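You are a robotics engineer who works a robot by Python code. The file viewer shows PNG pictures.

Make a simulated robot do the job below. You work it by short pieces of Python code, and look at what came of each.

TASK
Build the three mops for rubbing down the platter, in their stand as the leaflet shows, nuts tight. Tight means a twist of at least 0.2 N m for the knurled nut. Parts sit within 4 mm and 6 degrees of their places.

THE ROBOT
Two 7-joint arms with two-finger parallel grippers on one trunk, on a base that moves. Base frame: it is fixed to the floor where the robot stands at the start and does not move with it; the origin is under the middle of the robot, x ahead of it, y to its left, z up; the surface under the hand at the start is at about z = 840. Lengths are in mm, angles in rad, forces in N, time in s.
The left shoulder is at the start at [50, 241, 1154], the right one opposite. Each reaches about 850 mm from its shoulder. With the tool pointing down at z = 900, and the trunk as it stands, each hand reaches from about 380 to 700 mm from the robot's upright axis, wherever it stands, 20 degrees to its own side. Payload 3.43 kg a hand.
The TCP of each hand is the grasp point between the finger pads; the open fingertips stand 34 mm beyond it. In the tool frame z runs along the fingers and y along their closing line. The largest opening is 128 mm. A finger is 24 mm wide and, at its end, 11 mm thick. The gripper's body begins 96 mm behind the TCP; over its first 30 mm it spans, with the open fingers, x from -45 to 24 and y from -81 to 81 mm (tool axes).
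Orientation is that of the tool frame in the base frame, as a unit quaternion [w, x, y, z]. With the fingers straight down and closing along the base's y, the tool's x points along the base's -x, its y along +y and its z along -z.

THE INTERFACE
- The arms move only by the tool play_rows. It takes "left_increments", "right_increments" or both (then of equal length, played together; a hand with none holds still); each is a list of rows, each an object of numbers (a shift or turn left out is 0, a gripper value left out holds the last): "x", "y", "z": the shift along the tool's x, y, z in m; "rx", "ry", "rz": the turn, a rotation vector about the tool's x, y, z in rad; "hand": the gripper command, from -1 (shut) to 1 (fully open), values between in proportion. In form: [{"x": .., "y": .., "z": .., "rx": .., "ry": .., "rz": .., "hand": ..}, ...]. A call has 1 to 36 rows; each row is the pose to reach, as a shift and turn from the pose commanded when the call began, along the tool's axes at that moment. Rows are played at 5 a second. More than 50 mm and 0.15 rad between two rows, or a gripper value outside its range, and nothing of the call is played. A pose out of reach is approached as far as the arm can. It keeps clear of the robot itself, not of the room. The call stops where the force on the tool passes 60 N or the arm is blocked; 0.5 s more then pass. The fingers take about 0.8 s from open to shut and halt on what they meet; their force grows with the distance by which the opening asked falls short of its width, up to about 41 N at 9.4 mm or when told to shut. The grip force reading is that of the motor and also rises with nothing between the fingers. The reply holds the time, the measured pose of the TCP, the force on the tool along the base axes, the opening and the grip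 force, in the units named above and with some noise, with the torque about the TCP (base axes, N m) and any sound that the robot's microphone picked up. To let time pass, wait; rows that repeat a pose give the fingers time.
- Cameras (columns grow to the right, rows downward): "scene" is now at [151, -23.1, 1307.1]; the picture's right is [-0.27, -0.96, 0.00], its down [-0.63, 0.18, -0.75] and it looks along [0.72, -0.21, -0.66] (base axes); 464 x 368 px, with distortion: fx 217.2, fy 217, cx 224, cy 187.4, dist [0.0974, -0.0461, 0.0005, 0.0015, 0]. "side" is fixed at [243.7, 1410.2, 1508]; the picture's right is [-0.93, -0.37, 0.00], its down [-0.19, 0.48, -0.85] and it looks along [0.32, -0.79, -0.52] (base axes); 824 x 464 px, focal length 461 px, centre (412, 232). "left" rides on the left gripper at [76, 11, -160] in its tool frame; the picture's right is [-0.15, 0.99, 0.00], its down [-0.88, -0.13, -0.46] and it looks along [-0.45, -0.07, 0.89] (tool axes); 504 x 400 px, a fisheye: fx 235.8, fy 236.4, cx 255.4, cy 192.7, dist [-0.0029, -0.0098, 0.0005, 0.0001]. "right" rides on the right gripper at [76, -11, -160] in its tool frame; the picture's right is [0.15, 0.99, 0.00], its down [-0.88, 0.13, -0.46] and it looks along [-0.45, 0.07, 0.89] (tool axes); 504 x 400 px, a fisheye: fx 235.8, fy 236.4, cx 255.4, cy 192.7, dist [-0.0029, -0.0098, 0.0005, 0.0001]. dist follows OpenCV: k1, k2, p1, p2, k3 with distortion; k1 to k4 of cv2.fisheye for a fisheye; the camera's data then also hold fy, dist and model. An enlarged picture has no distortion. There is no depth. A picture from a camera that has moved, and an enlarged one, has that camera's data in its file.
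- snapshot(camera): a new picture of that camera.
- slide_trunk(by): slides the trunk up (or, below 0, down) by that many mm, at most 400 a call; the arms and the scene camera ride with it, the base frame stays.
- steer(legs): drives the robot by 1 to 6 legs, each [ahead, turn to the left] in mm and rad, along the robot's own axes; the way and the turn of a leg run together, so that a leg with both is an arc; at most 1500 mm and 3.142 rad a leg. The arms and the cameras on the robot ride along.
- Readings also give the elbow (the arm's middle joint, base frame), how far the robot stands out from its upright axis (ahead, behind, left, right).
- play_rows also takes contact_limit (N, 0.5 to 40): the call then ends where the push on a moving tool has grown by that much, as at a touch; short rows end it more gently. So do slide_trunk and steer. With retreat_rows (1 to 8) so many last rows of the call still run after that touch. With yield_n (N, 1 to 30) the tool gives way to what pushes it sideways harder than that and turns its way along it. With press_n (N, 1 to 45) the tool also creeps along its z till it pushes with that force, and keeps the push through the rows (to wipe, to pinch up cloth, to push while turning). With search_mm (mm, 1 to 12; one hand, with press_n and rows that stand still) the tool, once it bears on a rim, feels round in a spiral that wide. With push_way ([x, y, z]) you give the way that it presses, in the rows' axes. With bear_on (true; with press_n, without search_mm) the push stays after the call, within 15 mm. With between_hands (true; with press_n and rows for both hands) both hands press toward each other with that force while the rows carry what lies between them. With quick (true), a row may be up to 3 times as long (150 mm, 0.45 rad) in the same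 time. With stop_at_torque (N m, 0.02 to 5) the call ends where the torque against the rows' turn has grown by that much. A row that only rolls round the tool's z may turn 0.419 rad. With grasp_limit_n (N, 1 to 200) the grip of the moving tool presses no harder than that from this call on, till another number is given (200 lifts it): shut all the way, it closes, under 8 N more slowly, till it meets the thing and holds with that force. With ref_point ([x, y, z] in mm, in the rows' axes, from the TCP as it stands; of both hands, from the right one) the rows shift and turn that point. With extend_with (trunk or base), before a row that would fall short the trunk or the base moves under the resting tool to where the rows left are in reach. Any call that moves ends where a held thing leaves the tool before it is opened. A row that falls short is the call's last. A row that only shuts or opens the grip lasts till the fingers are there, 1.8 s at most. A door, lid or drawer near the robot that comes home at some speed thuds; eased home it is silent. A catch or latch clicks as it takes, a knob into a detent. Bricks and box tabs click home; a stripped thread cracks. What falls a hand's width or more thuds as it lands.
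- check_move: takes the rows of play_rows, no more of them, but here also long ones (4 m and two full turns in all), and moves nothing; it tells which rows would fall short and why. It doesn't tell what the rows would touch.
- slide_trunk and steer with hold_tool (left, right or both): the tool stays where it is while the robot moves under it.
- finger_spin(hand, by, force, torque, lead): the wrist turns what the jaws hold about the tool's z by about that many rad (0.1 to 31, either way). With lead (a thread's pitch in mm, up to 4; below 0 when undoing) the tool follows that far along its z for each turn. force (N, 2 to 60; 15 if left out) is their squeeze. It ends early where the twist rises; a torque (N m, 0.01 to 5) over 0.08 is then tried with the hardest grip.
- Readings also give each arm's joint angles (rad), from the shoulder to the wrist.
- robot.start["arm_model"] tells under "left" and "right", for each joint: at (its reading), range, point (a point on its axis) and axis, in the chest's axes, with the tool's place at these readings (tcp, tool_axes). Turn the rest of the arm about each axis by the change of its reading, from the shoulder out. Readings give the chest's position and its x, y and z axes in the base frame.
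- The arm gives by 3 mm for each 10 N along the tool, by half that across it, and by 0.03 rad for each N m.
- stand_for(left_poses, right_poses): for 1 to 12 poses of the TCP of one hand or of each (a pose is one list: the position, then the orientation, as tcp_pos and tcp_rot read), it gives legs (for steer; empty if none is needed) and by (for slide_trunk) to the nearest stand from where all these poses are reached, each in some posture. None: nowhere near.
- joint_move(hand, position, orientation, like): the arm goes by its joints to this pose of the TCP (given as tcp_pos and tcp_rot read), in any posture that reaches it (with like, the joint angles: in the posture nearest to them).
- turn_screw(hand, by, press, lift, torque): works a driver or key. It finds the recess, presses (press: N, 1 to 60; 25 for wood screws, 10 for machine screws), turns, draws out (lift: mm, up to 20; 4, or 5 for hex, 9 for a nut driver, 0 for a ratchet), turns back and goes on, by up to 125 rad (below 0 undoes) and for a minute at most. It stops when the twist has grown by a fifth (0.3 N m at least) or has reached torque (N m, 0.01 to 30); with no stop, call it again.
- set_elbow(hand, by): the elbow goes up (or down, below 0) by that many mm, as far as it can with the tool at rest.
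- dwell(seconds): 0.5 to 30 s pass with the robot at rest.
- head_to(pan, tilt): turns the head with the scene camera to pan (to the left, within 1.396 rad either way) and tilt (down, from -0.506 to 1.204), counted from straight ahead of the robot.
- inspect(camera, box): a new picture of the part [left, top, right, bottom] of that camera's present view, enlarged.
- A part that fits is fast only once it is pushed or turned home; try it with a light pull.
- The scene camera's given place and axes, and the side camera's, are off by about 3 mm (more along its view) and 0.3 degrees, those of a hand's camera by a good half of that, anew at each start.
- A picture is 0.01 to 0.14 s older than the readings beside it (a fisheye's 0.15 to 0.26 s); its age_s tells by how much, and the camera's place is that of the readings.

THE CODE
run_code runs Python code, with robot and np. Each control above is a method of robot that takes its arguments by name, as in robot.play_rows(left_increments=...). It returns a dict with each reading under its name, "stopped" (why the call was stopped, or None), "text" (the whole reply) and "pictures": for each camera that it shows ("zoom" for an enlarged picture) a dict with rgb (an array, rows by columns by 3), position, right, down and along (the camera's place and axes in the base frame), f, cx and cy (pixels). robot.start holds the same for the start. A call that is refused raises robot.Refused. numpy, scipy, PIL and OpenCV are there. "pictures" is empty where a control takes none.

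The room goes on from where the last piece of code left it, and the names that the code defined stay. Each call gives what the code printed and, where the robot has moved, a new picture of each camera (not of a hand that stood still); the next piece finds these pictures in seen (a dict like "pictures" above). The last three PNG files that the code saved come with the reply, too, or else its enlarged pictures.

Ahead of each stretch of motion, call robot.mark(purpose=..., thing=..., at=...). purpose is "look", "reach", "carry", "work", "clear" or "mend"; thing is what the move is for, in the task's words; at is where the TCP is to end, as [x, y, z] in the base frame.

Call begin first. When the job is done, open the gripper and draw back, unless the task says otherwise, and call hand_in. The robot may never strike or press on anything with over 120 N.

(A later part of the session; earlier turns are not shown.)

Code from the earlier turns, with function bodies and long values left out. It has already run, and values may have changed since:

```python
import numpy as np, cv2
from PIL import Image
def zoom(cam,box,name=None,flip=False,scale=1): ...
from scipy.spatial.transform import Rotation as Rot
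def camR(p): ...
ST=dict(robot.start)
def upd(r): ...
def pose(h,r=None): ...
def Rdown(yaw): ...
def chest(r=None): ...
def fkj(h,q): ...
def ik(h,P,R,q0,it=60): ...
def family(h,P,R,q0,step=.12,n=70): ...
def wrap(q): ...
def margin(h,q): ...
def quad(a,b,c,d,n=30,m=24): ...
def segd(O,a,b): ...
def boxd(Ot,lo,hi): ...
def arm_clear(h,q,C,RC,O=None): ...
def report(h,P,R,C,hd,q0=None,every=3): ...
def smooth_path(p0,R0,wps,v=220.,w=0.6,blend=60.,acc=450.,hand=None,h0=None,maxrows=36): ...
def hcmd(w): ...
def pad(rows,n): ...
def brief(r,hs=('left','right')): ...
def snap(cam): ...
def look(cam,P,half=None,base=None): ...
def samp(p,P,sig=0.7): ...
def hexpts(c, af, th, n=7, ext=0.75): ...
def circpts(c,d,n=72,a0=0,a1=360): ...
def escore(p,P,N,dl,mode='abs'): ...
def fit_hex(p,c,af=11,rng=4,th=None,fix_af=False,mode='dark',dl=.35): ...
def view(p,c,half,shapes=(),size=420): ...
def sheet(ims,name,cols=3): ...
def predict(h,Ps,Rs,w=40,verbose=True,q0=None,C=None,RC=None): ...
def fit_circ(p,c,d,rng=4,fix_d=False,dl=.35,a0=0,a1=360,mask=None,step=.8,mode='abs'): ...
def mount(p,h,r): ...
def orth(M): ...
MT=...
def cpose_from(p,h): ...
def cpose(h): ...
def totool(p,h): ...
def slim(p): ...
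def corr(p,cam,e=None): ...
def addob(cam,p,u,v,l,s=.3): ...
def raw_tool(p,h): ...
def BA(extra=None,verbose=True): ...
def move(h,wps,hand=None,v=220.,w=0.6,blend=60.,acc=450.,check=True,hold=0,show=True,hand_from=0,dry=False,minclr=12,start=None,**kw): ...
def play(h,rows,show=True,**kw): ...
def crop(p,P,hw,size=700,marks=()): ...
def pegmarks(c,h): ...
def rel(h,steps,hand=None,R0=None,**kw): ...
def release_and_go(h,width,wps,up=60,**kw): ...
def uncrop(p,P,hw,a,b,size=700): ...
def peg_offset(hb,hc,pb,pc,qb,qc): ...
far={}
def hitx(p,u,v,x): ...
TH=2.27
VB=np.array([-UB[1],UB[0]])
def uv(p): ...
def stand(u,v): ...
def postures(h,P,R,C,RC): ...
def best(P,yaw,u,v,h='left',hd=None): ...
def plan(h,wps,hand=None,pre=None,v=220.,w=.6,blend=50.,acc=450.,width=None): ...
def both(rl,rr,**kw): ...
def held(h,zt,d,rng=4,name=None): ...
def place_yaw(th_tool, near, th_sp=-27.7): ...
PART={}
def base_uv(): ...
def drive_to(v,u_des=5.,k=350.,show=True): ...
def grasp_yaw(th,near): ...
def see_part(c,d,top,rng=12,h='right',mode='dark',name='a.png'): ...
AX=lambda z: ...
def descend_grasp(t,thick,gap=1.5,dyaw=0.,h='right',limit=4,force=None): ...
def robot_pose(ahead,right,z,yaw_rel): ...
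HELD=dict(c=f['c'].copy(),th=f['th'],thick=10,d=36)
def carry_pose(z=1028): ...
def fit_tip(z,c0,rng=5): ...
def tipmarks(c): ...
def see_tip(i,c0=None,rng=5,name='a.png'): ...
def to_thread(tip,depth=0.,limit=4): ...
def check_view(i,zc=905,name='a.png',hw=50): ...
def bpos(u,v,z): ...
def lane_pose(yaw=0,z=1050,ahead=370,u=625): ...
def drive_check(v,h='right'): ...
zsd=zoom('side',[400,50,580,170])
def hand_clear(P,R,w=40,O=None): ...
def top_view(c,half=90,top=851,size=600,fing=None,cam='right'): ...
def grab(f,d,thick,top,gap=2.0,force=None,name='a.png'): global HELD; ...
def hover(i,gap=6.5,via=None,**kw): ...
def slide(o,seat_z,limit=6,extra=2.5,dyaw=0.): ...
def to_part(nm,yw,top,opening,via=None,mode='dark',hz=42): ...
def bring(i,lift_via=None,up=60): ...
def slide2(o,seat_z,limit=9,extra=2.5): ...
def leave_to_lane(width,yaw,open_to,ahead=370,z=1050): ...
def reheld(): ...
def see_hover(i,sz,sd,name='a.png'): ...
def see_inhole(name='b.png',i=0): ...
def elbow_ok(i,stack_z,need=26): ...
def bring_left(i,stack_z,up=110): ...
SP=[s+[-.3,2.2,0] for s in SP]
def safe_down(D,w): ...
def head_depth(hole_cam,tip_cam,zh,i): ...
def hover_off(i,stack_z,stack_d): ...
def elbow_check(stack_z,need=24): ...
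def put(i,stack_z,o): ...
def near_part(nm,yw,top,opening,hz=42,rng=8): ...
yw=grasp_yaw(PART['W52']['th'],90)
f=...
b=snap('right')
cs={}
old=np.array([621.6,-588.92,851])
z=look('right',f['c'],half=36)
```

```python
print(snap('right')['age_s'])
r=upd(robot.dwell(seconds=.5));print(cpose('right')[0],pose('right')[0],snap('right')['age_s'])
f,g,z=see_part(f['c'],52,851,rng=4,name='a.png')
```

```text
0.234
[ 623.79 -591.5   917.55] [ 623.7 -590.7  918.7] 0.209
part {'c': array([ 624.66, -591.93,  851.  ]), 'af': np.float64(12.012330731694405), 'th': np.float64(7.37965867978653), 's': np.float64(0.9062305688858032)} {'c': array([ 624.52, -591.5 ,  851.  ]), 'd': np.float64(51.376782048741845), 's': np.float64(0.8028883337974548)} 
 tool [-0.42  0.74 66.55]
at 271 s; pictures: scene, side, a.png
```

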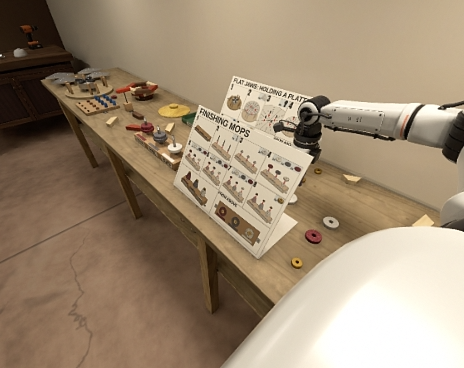

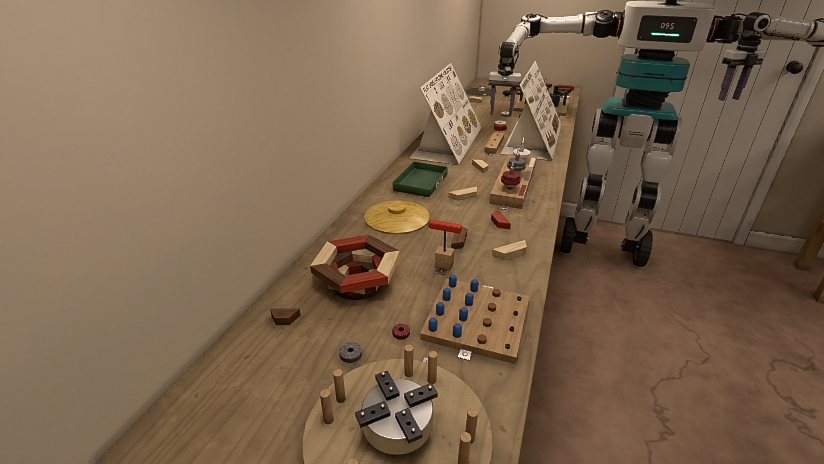

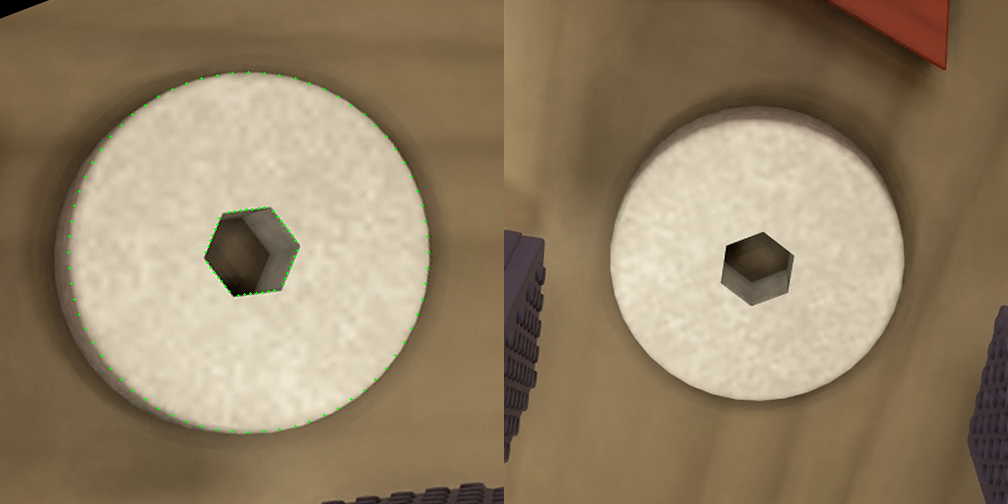

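```python
def settle(): upd(robot.dwell(seconds=.5))
SP=[s-[0,1.2,0] for s in SP]
def bring(i,stack_z,lift_via=None,up=60):
    P,R=cpose('right');yp=place_yaw(HELD['th'],62)
    move('right',[(P+[0,0,up],R)]+(lift_via or [])+[lane_pose(yp-TH,ahead=410)],blend=[25,50,50],w=.72,show=False)
    vs=uv(SP[i])[1]-490
    if drive_check(vs)<40: raise RuntimeError('drive clearance')
    drive_to(vs,u_des=8)
    if ST['right_joint angles'][0]<1.45 and i>0:
        r=upd(robot.set_elbow(hand='right',by=35));print('elbow up',r['right_elbow'],r['right_joint angles'])
    hover(i,via=[(SP[i]+[90,-8,78],Rdown(yp))],show=False);print(cpose('right')[0],ST['right_joint angles'],ST['right_gripper_width'])
    t0=ST['time_s'];elbow_check(stack_z);settle()
r=grab(f,52,12,851,gap=3,name=None)
robot.mark(purpose='carry',thing='white felt disc, second',at=[451,-132,946])
bring(2,909.5,up=90)
o=hover_off(2,909.5,60);print(o)
```

```text
shift [ 0.48 -1.14] 42.05485052144017
t 275.3 stopped: None
  right [ 623.1 -591.   877.4] yaw 97.1 z-axis [ 0.17 -0.15] w 50.5 gf 23.5 F [0.2, 0.1, -1.6] T [-0.01, 0.0, 0.0] 
     q [0.977, 1.443, -1.274, 1.361, -1.585, 1.272, -0.171] elb [587.1, -875.9, 1201.3]
  base [47.4, -1000.1, 1.615] chest [46.8, -1000.8, 1229.9] out [485.0, 280.0, 574.0, 659.0]
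  TEXT: ["right joints allow a turn about the tool's z of: [3.142, -2.793]"]
  cpose [ 622.03 -591.44  877.28]
held {'c': array([-1.68,  1.93, 26.28]), 'af': np.float64(12.188063041803485), 'th': np.float64(29.540278699048997), 's': np.float64(0.8158286213874817)} {'c': array([-1.09,  1.81, 26.28]), 'd': np.float64(51.961863728368726), 's': np.float64(0.6261023283004761)}
drive clearance hand 59 arm 56
drive [[361.594, -0.004]] stopped None t 280.2 -> uv,err (array([   6.32, -650.96]), np.float64(-0.2757155780584424))
elbow up [572.8, -509.1, 1245.3] [1.784, 1.396, -1.653, 1.204, -1.585, 1.702, 0.33]
[ 451.23 -131.24 1007.78] [1.698, 1.087, -1.702, 1.391, -1.511, 1.566, 0.827] 50.5
held moved [ 0.08 -0.04] th 29.9 s 0.69
tip score 0.04 n 14
gap 4.9 {'rim': array([-2.06,  2.66]), 'nb1': array([-1.14,  2.19]), 'tip': array([0.04, 1.91])}
[ -1.6    2.42 -48.89]
at 285 s; pictures: scene, right, left, side, c.png
```

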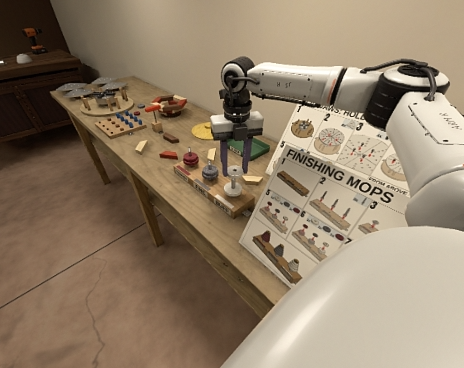

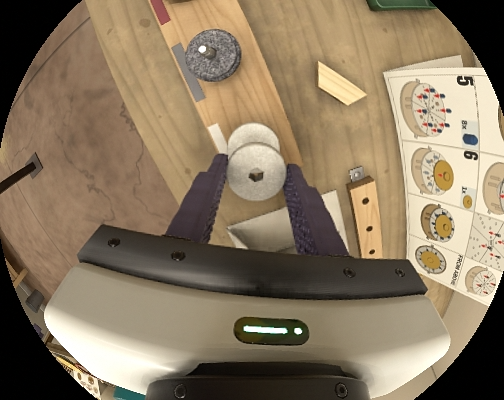

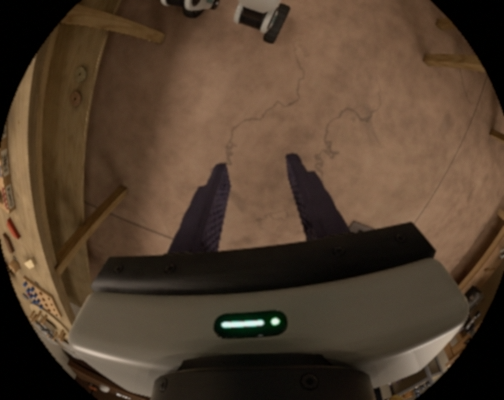

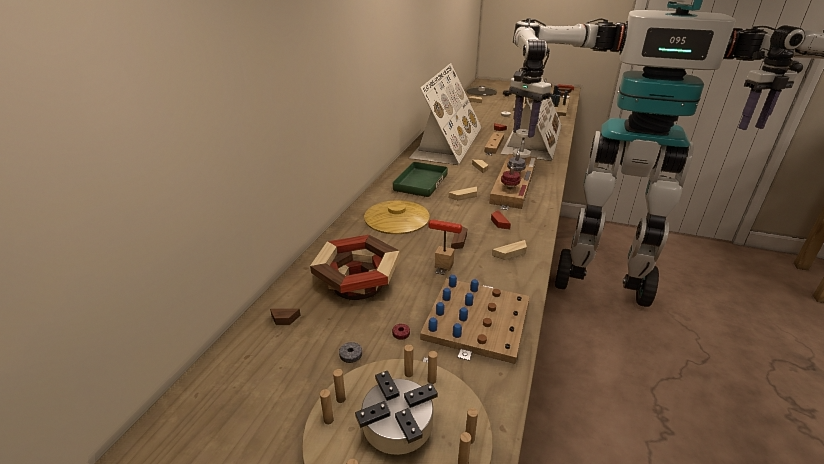

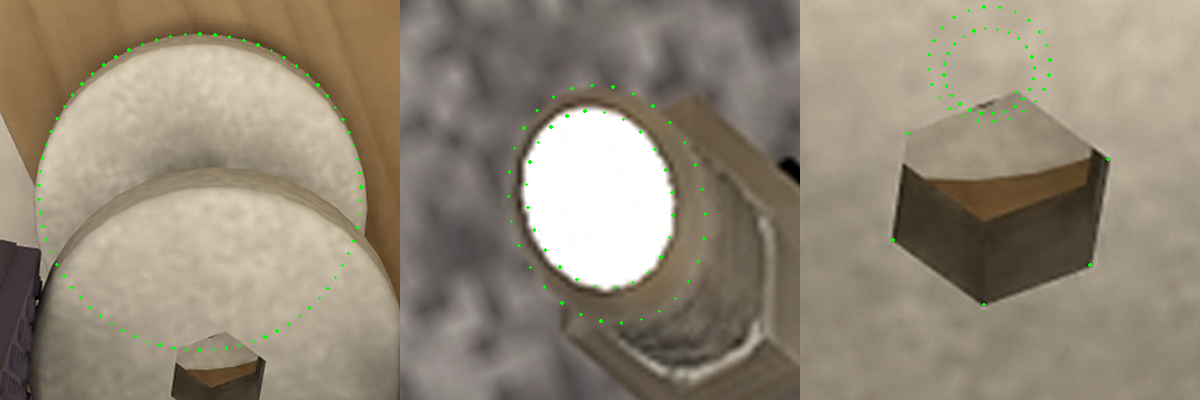

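```python
r=put(2,909.5,[-1.3,2.55])
```

```text
clr 45 stopped True F [0.2, -0.1, 0.1] above seat by -1.7 chest z 1226.3
at 289 s; pictures: scene, right, side, a.png
```

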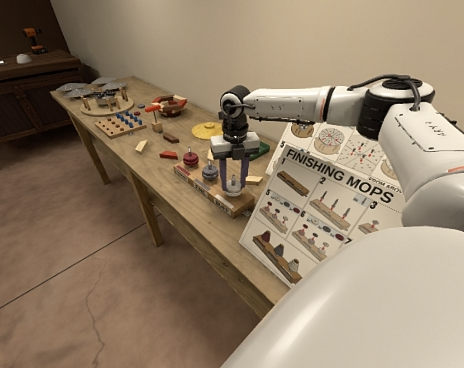

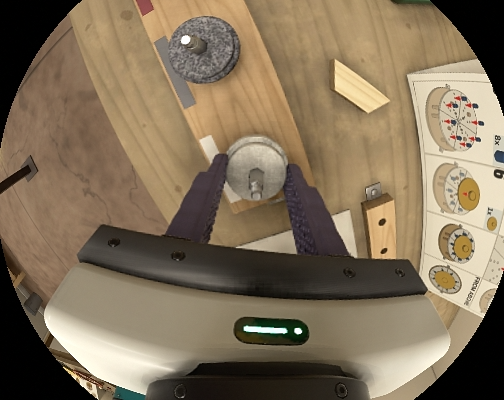

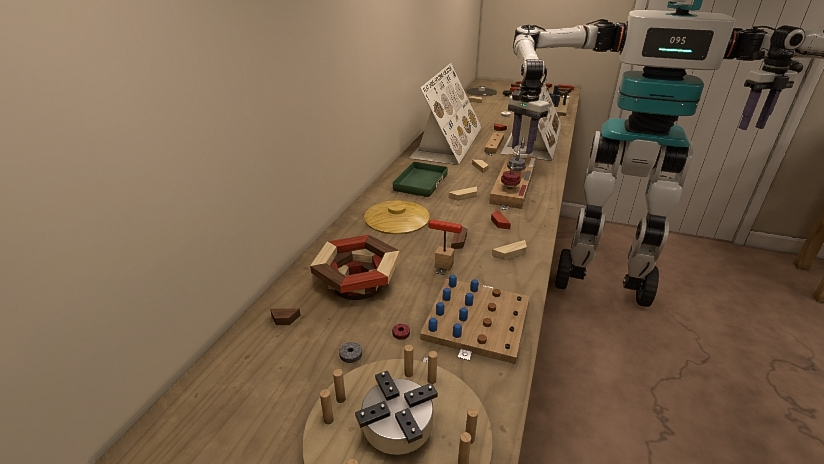

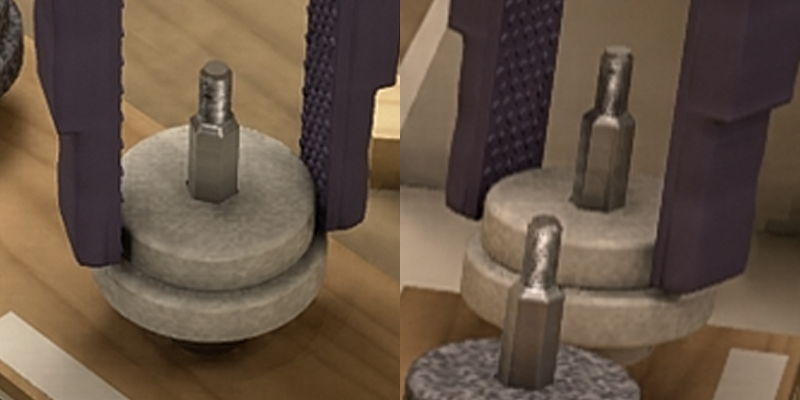

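```python
SP=[s+[-.6,1.4,0] for s in SP]
robot.mark(purpose='clear',thing='white felt disc, second',at=[630,-250,1050])
yw=grasp_yaw(PART['W44']['th'],50)
r=leave_to_lane(68,yw,60)
if drive_check(-1040)>40:
    robot.mark(purpose='reach',thing='white felt disc, third',at=[627,-737,877])
    drive_to(-1040,u_des=8)
    PART['W44']['c']=PART['W44']['c']+[2,-2,0]
    f=near_part('W44',yw,851,60)
    z=look('right',[545,-728,851],half=40);k=fit_hex(z,[545,-728,851],12,8);print('R44',k,uv(k['c']));PART['R44']=dict(c=k['c'],th=k['th'],d=44)
```

```text
pred: rows 11 hand clr 75 arm clr 50 margin 0.26 [ 1.84  1.53 -1.66  1.36 -1.6   1.75  0.64] [ 579. -549. 1233.]
  cpose [ 639.1  -259.6  1054.86] yaw 45.85 tilt [ 0.12 -0.14]
drive clearance hand 71 arm 68
drive [[-388.935, 0.008]] stopped None t 295.4 -> uv,err (array([    9.46, -1043.99]), np.float64(0.7451966613148175))
[1.562, 1.845, -1.78, 1.737, -1.604, 1.36, 0.716]
part {'c': array([ 628.49, -740.15,  851.  ]), 'af': np.float64(12.05940766829208), 'th': np.float64(14.743484145142993), 's': np.float64(0.8690726161003113)} {'c': array([ 628.77, -739.76,  851.  ]), 'd': np.float64(43.60483375131731), 's': np.float64(0.7079802751541138)} 
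 tool [-1.36  0.55 67.54]
down clearance 37 65 margin 0.65
R44 {'c': array([ 536.64, -720.74,  851.  ]), 'af': np.float64(11.27223551598488), 'th': np.float64(1.2349341835667573), 's': np.float64(0.10822673887014389)} [ 507.67 -741.43]
at 298 s; pictures: scene, right, left, side, a.png
```

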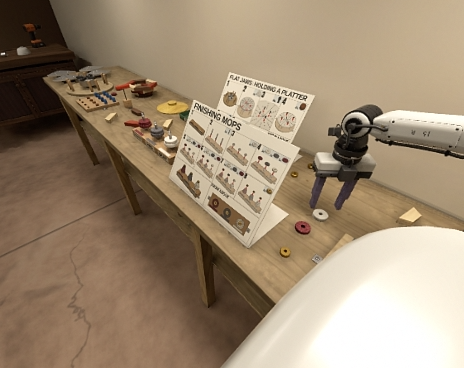

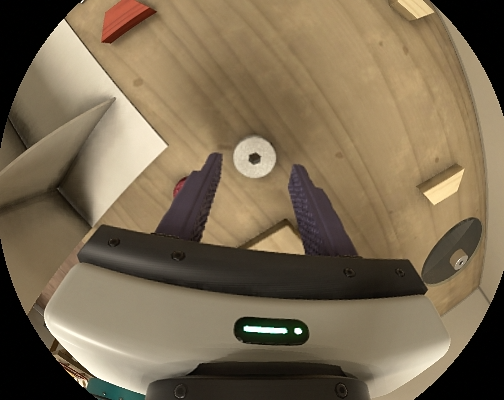

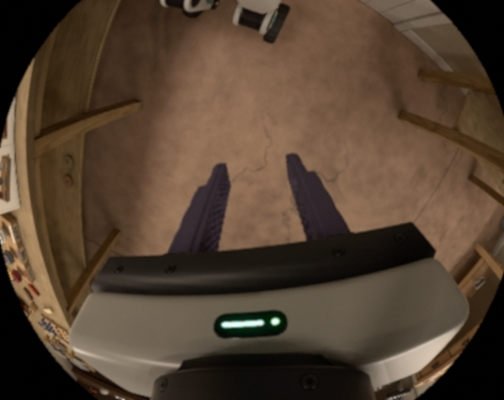

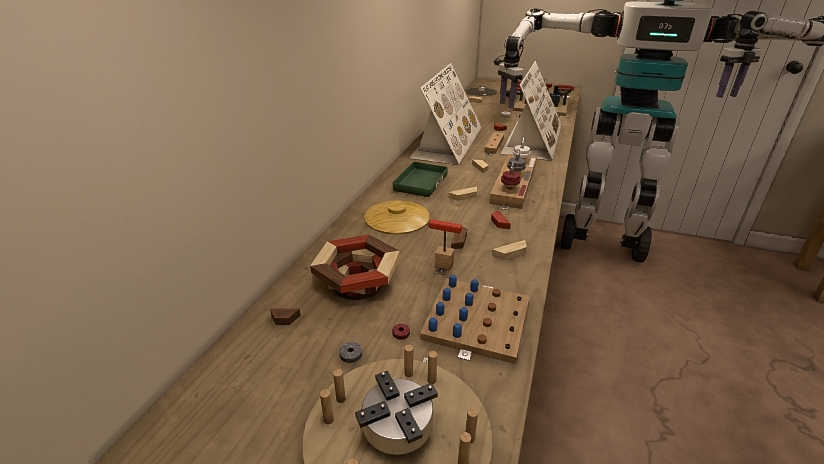

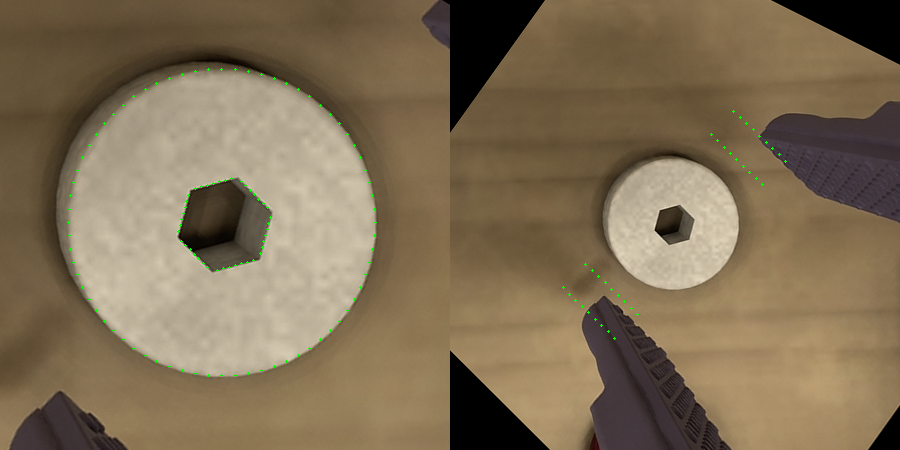

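```python
k=fit_hex(far['rB'],[545,-730,851],12,6);print('R44 earlier view',k,uv(k['c']))
zs=look('scene',[548,-732,851]);k2=fit_hex(zs,[548,-732,851],12,14);print('R44 head',k2)
zs2=look('scene',f['c']);k3=fit_hex(zs2,f['c'],12,14);print('W44 head',k3,'-> R44',k2['c']-k3['c']+f['c'])
PART['R44']=dict(c=k2['c']-k3['c']+f['c'],th=(k['th']+k2['th'])/2,d=44)
r=grab(f,44,12,851,gap=2.8,name=None)
robot.mark(purpose='carry',thing='white felt disc, third',at=[451,-130,958])
bring(2,921.5,up=90)
o=hover_off(2,921.5,52);print(o)
```

```text
R44 earlier view {'c': array([ 541.72, -737.75,  851.  ]), 'af': np.float64(12.039243497893139), 'th': np.float64(16.95494857527744), 's': np.float64(0.6307135224342346)} [ 512.07 -758.62]
R44 head {'c': array([ 554.47, -736.51,  851.  ]), 'af': np.float64(11.878458919875053), 'th': np.float64(16.885575955033097), 's': np.float64(0.4753650426864624)}
W44 head {'c': array([ 639.66, -741.37,  851.  ]), 'af': np.float64(12.043397037951703), 'th': np.float64(15.598647981197743), 's': np.float64(0.6550688743591309)} -> R44 [ 543.29 -735.28  851.  ]
shift [-0.46 -1.34] 43.23972501904355
t 300.9 stopped: None
  right [ 629.7 -739.1  875. ] yaw 45.9 z-axis [0.11 0.04] w 42.7 gf 26.7 F [0.4, -0.2, -0.1] T [-0.01, 0.0, 0.02] 
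     q [1.497, 1.801, -1.874, 1.7, -1.606, 1.197, 0.726] elb [597.3, -1016.5, 1220.6]
  base [51.0, -1040.2, 1.624] chest [50.2, -1040.9, 1224.0] out [393.0, 280.0, 574.0, 665.0]
  TEXT: ["right joints allow a turn about the tool's z of: [2.269, -3.665]"]
  cpose [ 629.47 -738.69  873.78]
held {'c': array([-1.74,  1.66, 22.78]), 'af': np.float64(12.021099350306523), 'th': np.float64(-27.94706037665552), 's': np.float64(0.6317262649536133)} {'c': array([-1.17,  1.57, 22.78]), 'd': np.float64(43.34319486241496), 's': np.float64(0.4964461922645569)}
drive clearance hand 58 arm 75
drive [[404.842, -0.015]] stopped None t 305.9 -> uv,err (array([   5.59, -646.73]), np.float64(0.06824049167864699))
[ 451.57 -131.67 1004.31] [1.569, 1.112, -1.538, 1.408, -1.576, 1.602, 0.787] 42.7
held moved [0.05 0.05] th -28.1 s 0.67
tip score 0.15 n 35
gap 7.2 {'rim': array([-1.69,  0.4 ]), 'nb1': array([-1.23,  2.04]), 'tip': array([-4.09, -2.  ])}
[ -1.46   1.22 -45.24]
at 309 s; pictures: scene, right, left, side, c.png
```

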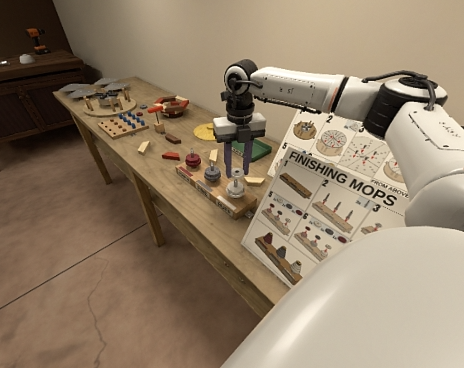

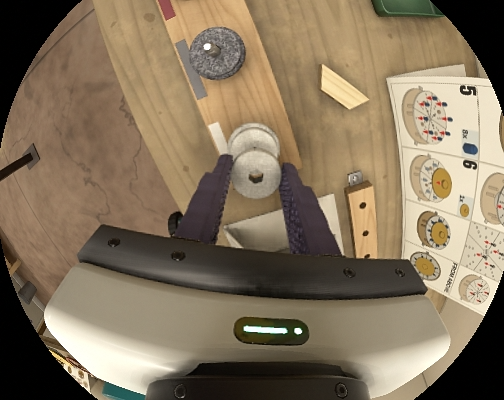

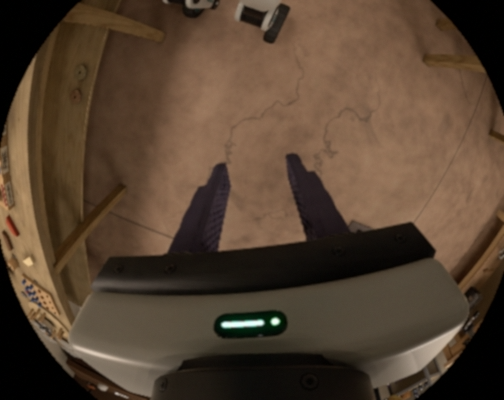

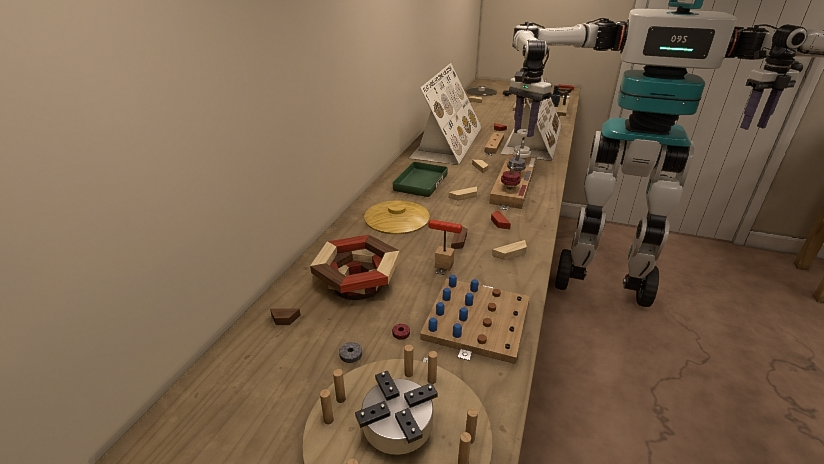

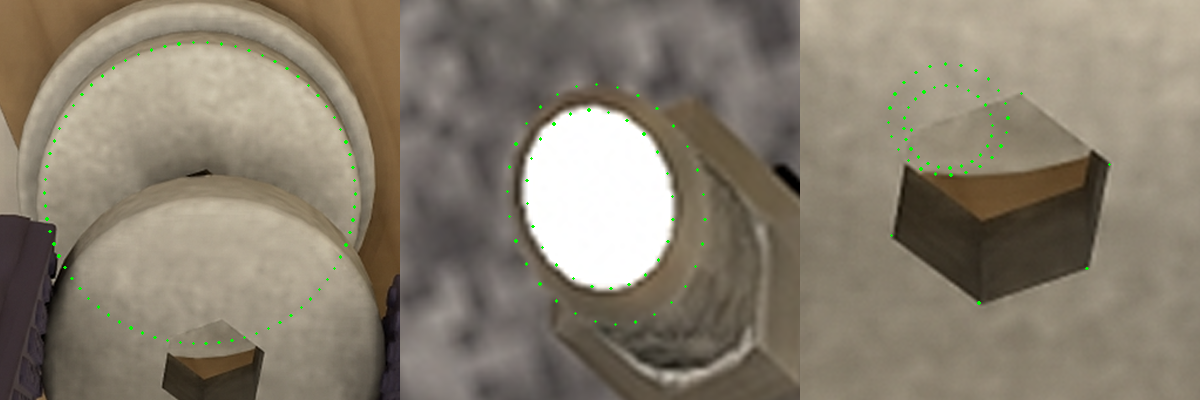

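```python
def hover_off(i,*a):
    out=see_hover(i,898.5,59.8,'c.png')
    v=[out[k] for k in out if k!='tip'];o=np.mean(v,0)
    if max(np.linalg.norm((a-o)[:2]) for a in v)>1.0: raise RuntimeError('estimates disagree')
    return o
o=hover_off(2);r=put(2,921.5,o)
```

```text
held moved [-0.01 -0.02] th -28.5 s 0.63
tip score 0.04 n 17
gap 7.2 {'rim': array([-1.95,  2.24]), 'nb1': array([-1.19,  2.02]), 'tip': array([0.45, 0.29])}
clr 46 stopped True F [-0.1, -0.1, -0.1] above seat by 3.2 chest z 1232.7
at 312 s; pictures: scene, right, side, c.png, a.png
```

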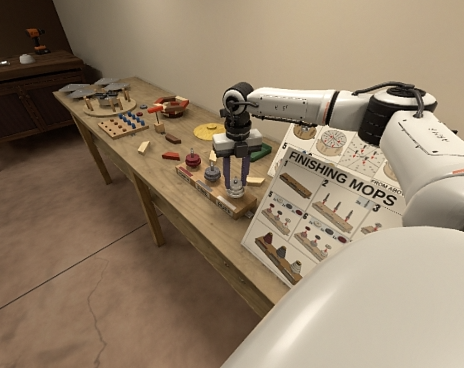

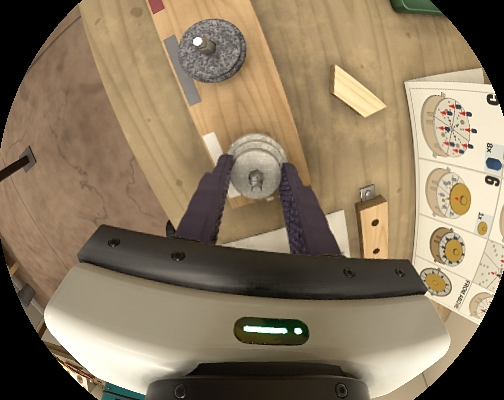

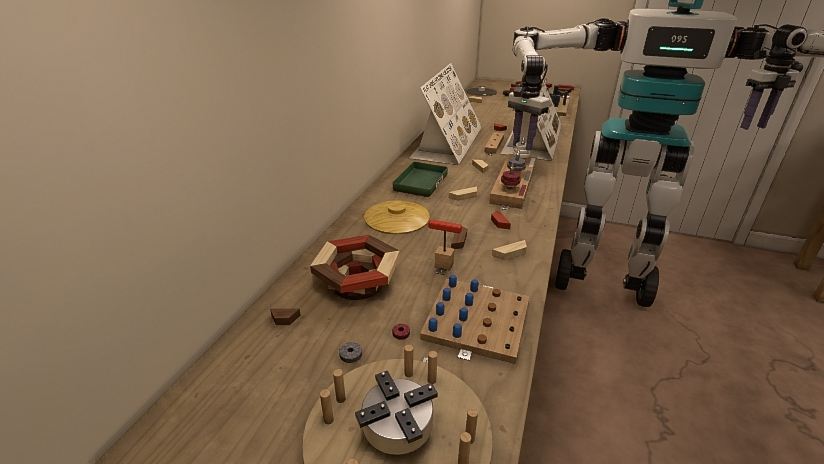

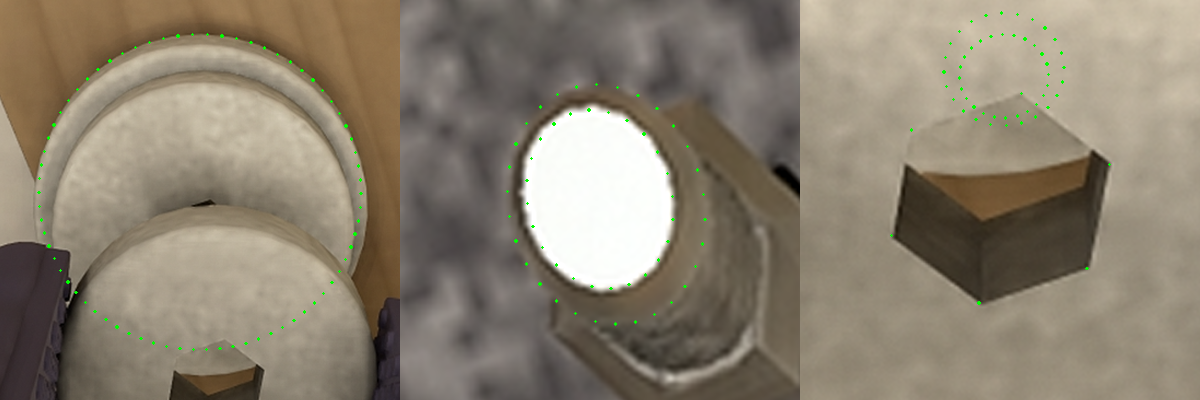

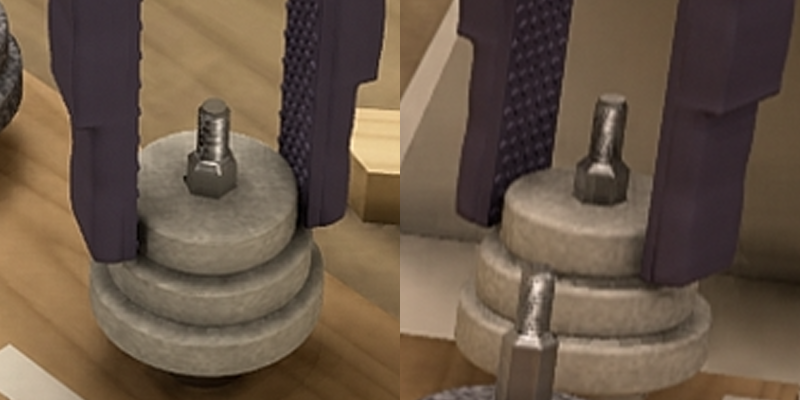

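```python
TILT=np.eye(3)   # virtual (upright) tool frame = real tool frame @ TILT
def set_lean(deg):
    global TILT
    TILT=Rot.from_euler('y',deg,degrees=True).as_matrix()
def cpose_from(p,h):
    R=orth(camR(p))@MT[h][1].T;P=np.array(p['position'])-R@MT[h][0]
    return P,(R@TILT if h=='right' else R)
def real_rows(rows):
    out=[]
    for r_ in rows:
        d=TILT@np.array([r_.get(k,0.) for k in('x','y','z')]);w=TILT@np.array([r_.get(k,0.) for k in('rx','ry','rz')])
        o=dict(zip(('x','y','z','rx','ry','rz'),map(float,np.r_[d,w])))
        if 'hand' in r_: o['hand']=r_['hand']
        out.append(o)
    return out
class RW:
    def __init__(s,rb): s._r=rb
    def __getattr__(s,k): return getattr(s._r,k)
    def _c(s,kw):
        if 'right_increments' in kw and not np.allclose(TILT,np.eye(3)):
            kw=dict(kw);kw['right_increments']=real_rows(kw['right_increments'])
            if 'press_n' in kw: kw['push_way']=[float(a) for a in TILT[:,2]]
        return kw
    def play_rows(s,**kw): return s._r.play_rows(**s._c(kw))
    def check_move(s,**kw): return s._r.check_move(**s._c(kw))
if not isinstance(robot,RW) and not hasattr(robot,'_c'): RB=robot
robot=RW(RB)
_predict=predict
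def predict(h,Ps,Rs,*a,**k): return _predict(h,Ps,[R@TILT.T for R in Rs] if h=='right' else Rs,*a,**k)
def drive_check(v,h='right'):
    (u0,v0),e=base_uv();C,RC=chest();P,R=cpose(h);R=R@TILT.T;q=np.array(ST[h+'_joint angles']);o=[]
    for s in np.linspace(0,1,25):
        d=np.r_[VB*(v-v0)*s,0];o.append((hand_clear(P+d,R,ST[h+'_gripper_width']+10),arm_clear(h,q,C+d,RC)[0]))
    o=np.array(o).min(0);print('drive clearance hand %.0f arm %.0f'%tuple(o));return o.min()
def AX(z):
    if np.allclose(TILT,np.eye(3)): return np.array([-0.9,1.55+0.004*(z+16)])
    return (TILT.T@np.array([-0.9,1.7,29.]))[:2]
yw=grasp_yaw(PART['R44']['th'],-10);c=PART['R44']['c'];print(yw)
for lean in(11,-11):
    set_lean(lean);Rr=Rdown(yw)@TILT.T;G=np.r_[c[:2],877.5]-Rdown(yw)@np.r_[AX(0),0]
    print(lean,'wrist',uv(G-236*Rr[:,2]),'clear',[round(hand_clear(G+[0,0,k],Rr,60)) for k in(0,40,80,120,160)])
set_lean(0)
```

```text
-13.079737734844727
11 wrist [ 563.81 -768.21] clear [20, 27, 23, 17, 35]
-11 wrist [ 466.28 -741.44] clear [-20, -19, -15, 0, 0]
at 312 s; pictures: none, as the robot has not moved
```

```python
robot.mark(purpose='clear',thing='white felt disc, third',at=[640,-250,1050])
P,R=cpose('right');lp=lane_pose(yw-TH,z=1050,ahead=370,u=600)
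T14=Rot.from_euler('y',14,degrees=True).as_matrix()
r=release_and_go('right',60,[(bpos(560,-150,1042),Rdown(25)),(lp[0],lp[1]@T14.T)],up=62,show=False,w=.7)
check_view(2,zc=930,name='b.png')
set_lean(14)
print(cpose('right'),ST['right_joint angles'])
if drive_check(-1050)>30:
    robot.mark(purpose='reach',thing='red felt disc, third',at=[551,-738,878])
    drive_to(-1050,u_des=5)
    Rn=Rdown(yw);G=np.r_[c[:2],851+26+42]-Rn@np.r_[AX(0),0]
    move('right',[(G+[55,-22,80],Rn),(G+[8,-3,22],Rn),(G,Rn)],blend=[40,20],dry=True)
```

```text
pred: rows 14 hand clr 75 arm clr 55 margin 0.29 [ 1.62  1.56 -1.46  1.29 -1.37  1.71  1.6 ] [ 578. -549. 1236.]
  cpose [ 609.52 -251.92 1053.6 ] yaw -12.72 tilt [-13.55   3.07]
(array([ 609.52, -251.92, 1053.6 ]), array([[ 0.98, -0.22, -0.  ],
       [-0.22, -0.98,  0.  ],
       [-0.  , -0.  , -1.  ]])) [1.562, 1.553, -1.396, 1.285, -1.37, 1.73, 1.599]
drive clearance hand 82 arm 71
drive [[-403.371, -0.002]] stopped None t 318.9 -> uv,err (array([    5.2 , -1055.33]), np.float64(-0.13808839764290726))
pred: rows 8 hand clr 28 arm clr 58 margin 0.29 [ 1.41  1.8  -1.71  1.79 -1.35  1.22  1.74] [  594. -1035.  1237.]
every row is in reach
at 319 s; pictures: scene, right, left, side, b.png
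```

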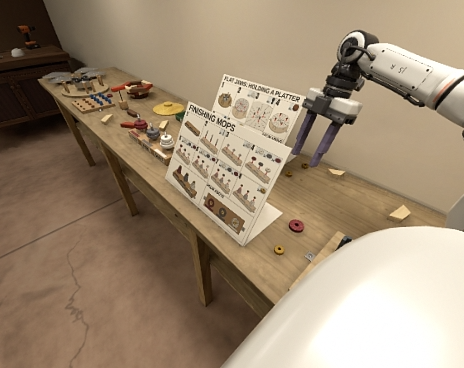

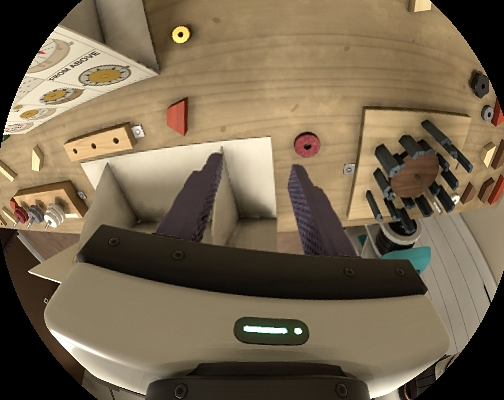

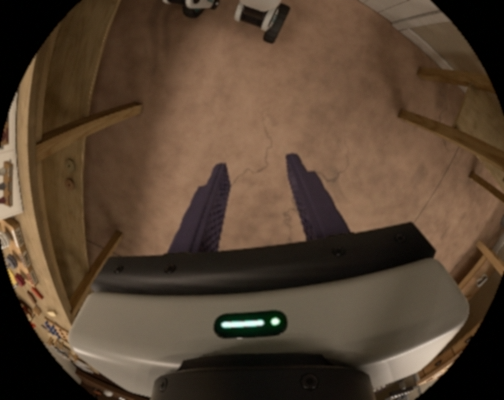

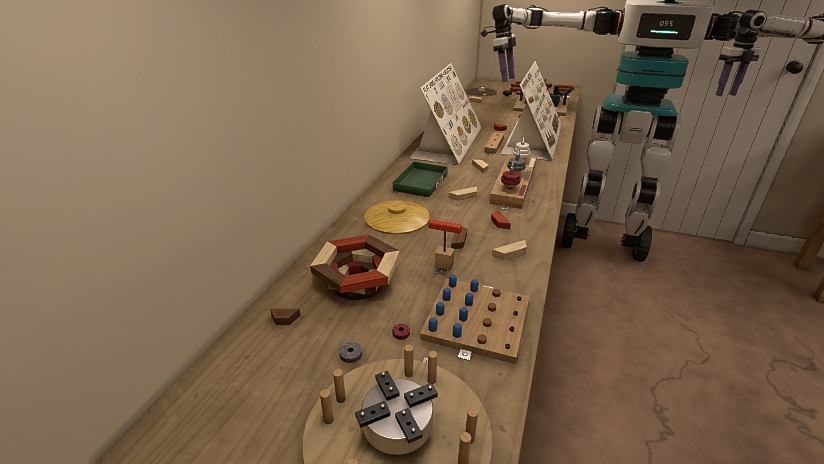

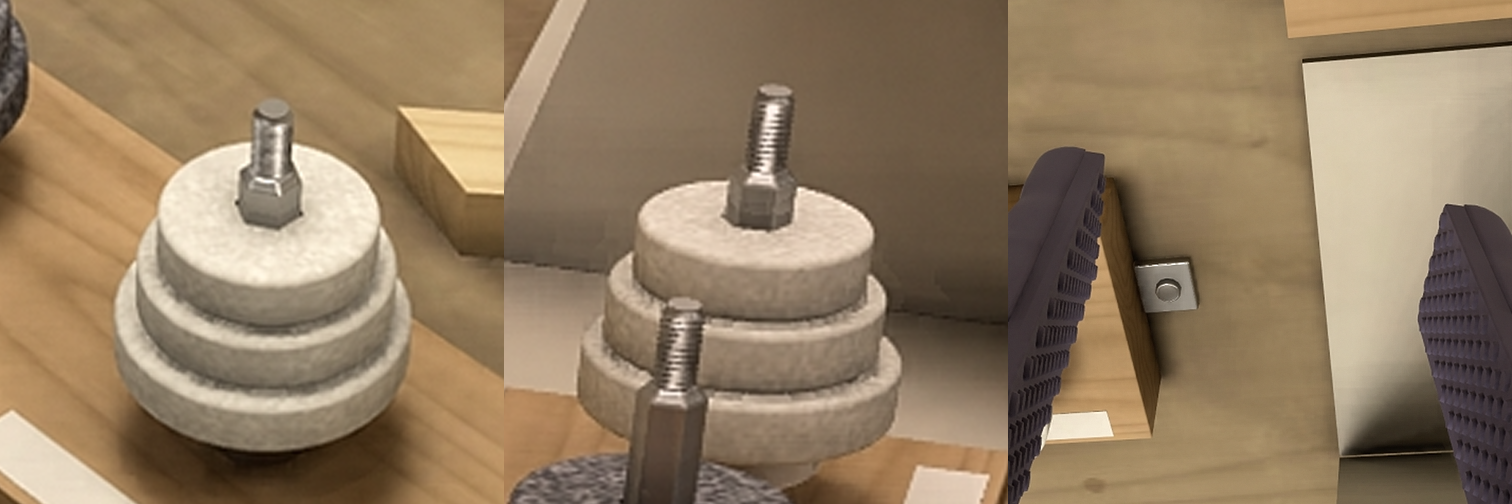

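```python
RV5=snap('right');farz=[zoom('right',[430,60,504,134]),zoom('right',[425,160,495,230]),zoom('right',[360,100,470,230])]
z=look('right',c,half=40,base=RV5);k=fit_hex(z,c,12,6);print(k)
sheet([Image.fromarray(a['rgb']) for a in farz],'b.png')
G=np.r_[k['c'][:2],851+26+42]-Rn@np.r_[AX(0),0]
move('right',[(G+[55,-22,80],Rn),(G+[8,-3,22],Rn),(G,Rn)],blend=[40,20],show=False,v=160)
settle()
f,g,z=see_part(k['c'],44,851,rng=6);safe_down(43,60)
```

```text
{'c': array([ 540.65, -735.58,  851.  ]), 'af': np.float64(12.01153611017175), 'th': np.float64(16.76479539850513), 's': np.float64(0.5356917381286621)}
part {'c': array([ 544.14, -734.56,  851.  ]), 'af': np.float64(12.036793001789938), 'th': np.float64(17.104727600091515), 's': np.float64(0.4088294208049774)} {'c': array([ 544.61, -734.65,  851.  ]), 'd': np.float64(43.72052224996801), 's': np.float64(0.28688570857048035)} 
 tool [23.54 -0.07 88.67]
down clearance 7 25 margin 0.62
Traceback (most recent call last):
  File "code95", line 8, in <module>
    f,g,z=see_part(k['c'],44,851,rng=6);safe_down(43,60)
                                        ~~~~~~~~~^^^^^^^
  File "code80", line 4, in safe_down
    if min(hc,ac)<12: raise RuntimeError('clearance')
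                      ^^^^^^^^^^^^^^^^^^^^^^^^^^^^^^^
RuntimeError: clearance
at 322 s; pictures: scene, right, side, b.png, a.png
```

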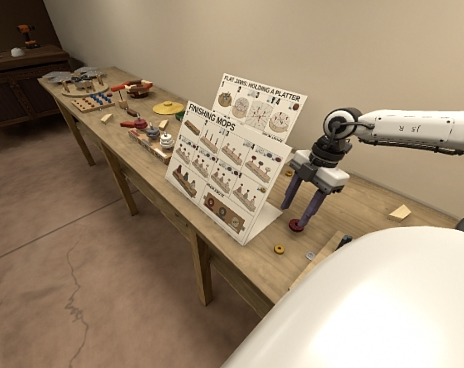

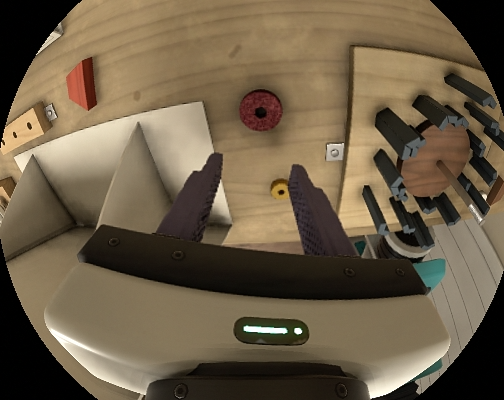

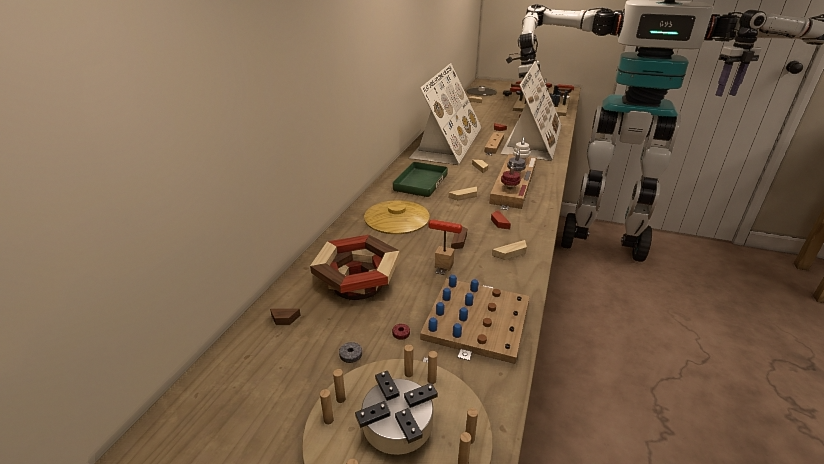

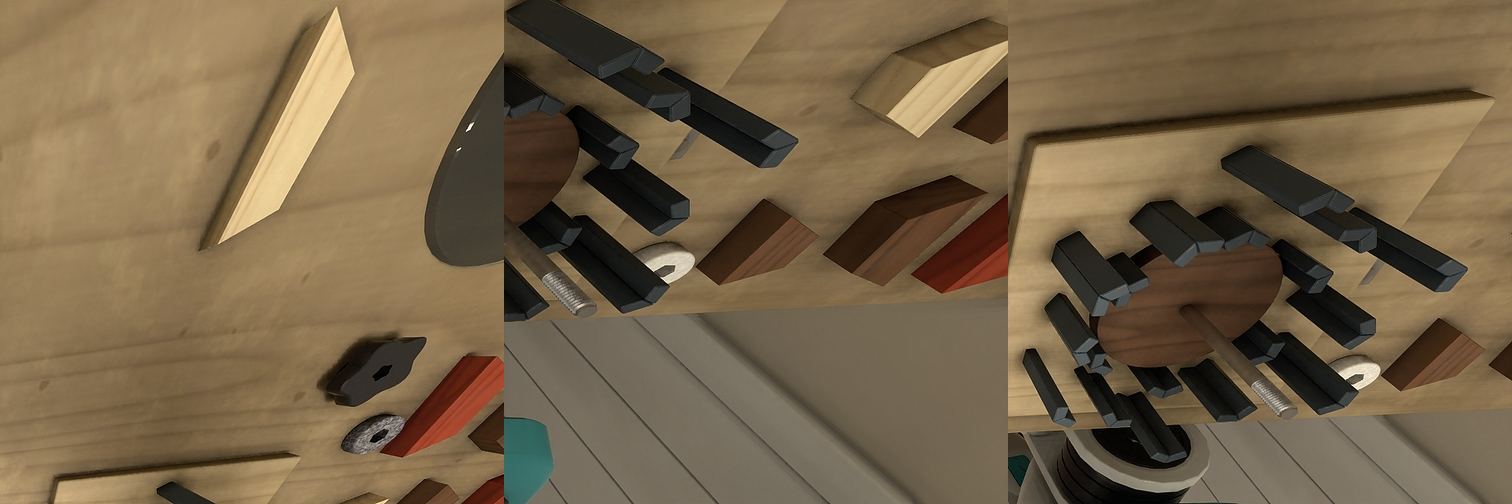

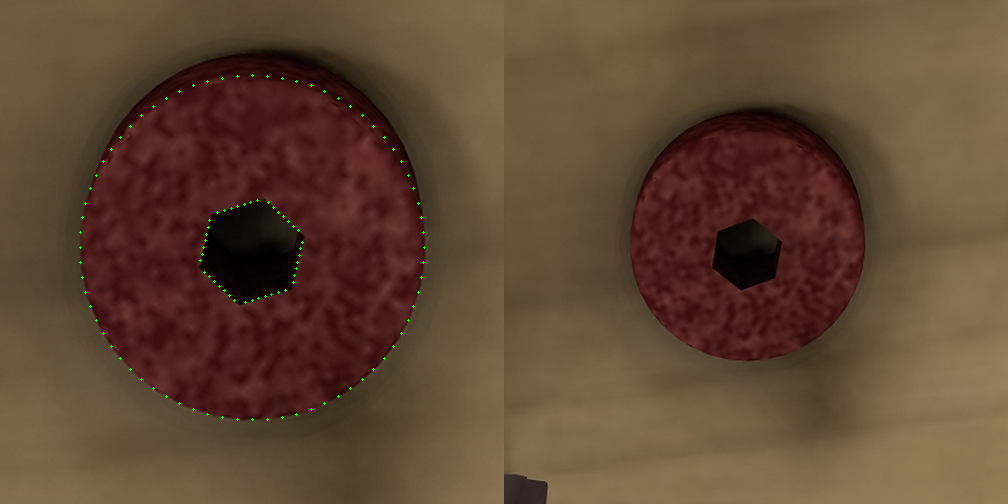

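```python
print(type(robot),robot is RB)
robot=RW(RB)
def cpose(h):
    assert np.allclose(TILT,np.eye(3)) or hasattr(robot,'_c'),'wrapper off'
    return cpose_from(snap(h),h)
print(ST['right_ft_force'],ST.get('right_mean force'),cpose('right')[0],uv(cpose('right')[0]))
zsd2=zoom('side',[400,50,580,170]);zc2=zoom('scene',[255,120,365,250])
sheet([Image.fromarray(zsd['rgb'][:,400:800]),Image.fromarray(zsd2['rgb'][:,400:800]),Image.fromarray(zc2['rgb'])],'a.png')
P,R=cpose('right');t=R.T@(f['c']-P);G=f['c']-R@np.r_[AX(0),26.2]
Ps=[P+(G-P)*np.array([min(1,s*1.7),min(1,s*1.7),s]) for s in np.linspace(0,1,8)]
predict('right',Ps,[R]*8,60);print([round(hand_clear(p,R@TILT.T,60)) for p in Ps])
```

```text
<class '__main__.Robot'> True
[0.6, 0.2, -0.3] [0.07, -0.21, -0.24] [ 521.11 -729.29  939.65] [ 491.82 -749.36]
pred: rows 8 hand clr 7 arm clr 45 margin 0.62 [ 1.33  1.75 -1.77  1.74 -1.34  1.09  1.71] [  596. -1019.  1234.]
[7, 12, 17, 21, 25, 25, 23, 22]
at 322 s; pictures: a.png
```

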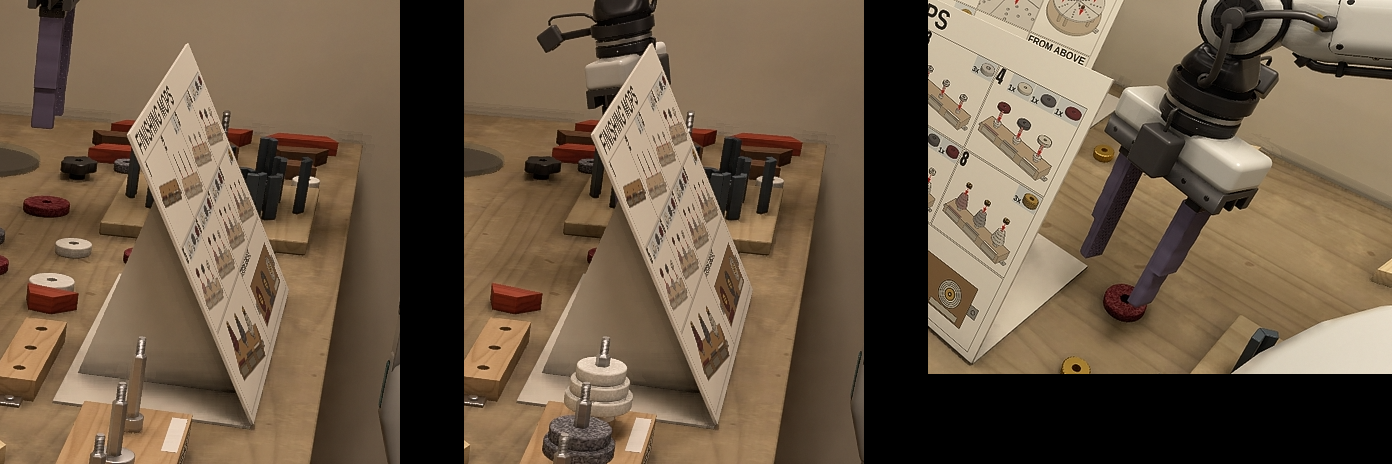

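```python
robot=RW(RB)
def held(h,zt,d,rng=4,name=None):
    z=zoom(h,[213,130,297,214]) if d<50 else zoom(h,[208,124,304,220])
    t=totool(z,h);f=fit_hex(t,[*AX(zt),zt],12,rng);g=fit_circ(t,f['c'],d-1,1.2)
    print('held',f['c'],'af %.2f th %.1f s %.2f d %.1f'%(f['af'],f['th'],f['s'],g['d']))
    if name: sheet([view(t,f['c'],d/2+8,[hexpts(f['c'],f['af'],f['th'])[0],circpts(g['c'],g['d'])[0]]),Image.fromarray(z['rgb'])],name)
    return f,g,z
r=grab(f,44,12,851,gap=4.2,name='a.png')
```

```text
shift [31.43 -1.77] 62.967443702721695
t 327.1 stopped: None
  right [ 552.  -734.7  877.3] yaw -12.9 z-axis [-13.54   2.78] w 42.6 gf 23.5 F [0.0, 0.0, -0.5] T [0.0, 0.04, -0.02] 
     q [1.304, 1.745, -1.752, 1.735, -1.328, 1.082, 1.7] elb [596.1, -1020.4, 1233.6]
  base [43.2, -1054.0, 1.61] chest [47.0, -1053.9, 1229.0] out [393.0, 280.0, 574.0, 654.0]
  TEXT: ["right joints allow a turn about the tool's z of: [1.222, -4.712]"]
  cpose [ 552.76 -734.34  876.05]
held [-9.05  1.83 25.05] af 11.94 th -28.5 s 0.52 d 43.5
at 327 s; pictures: scene, right, side, a.png
```

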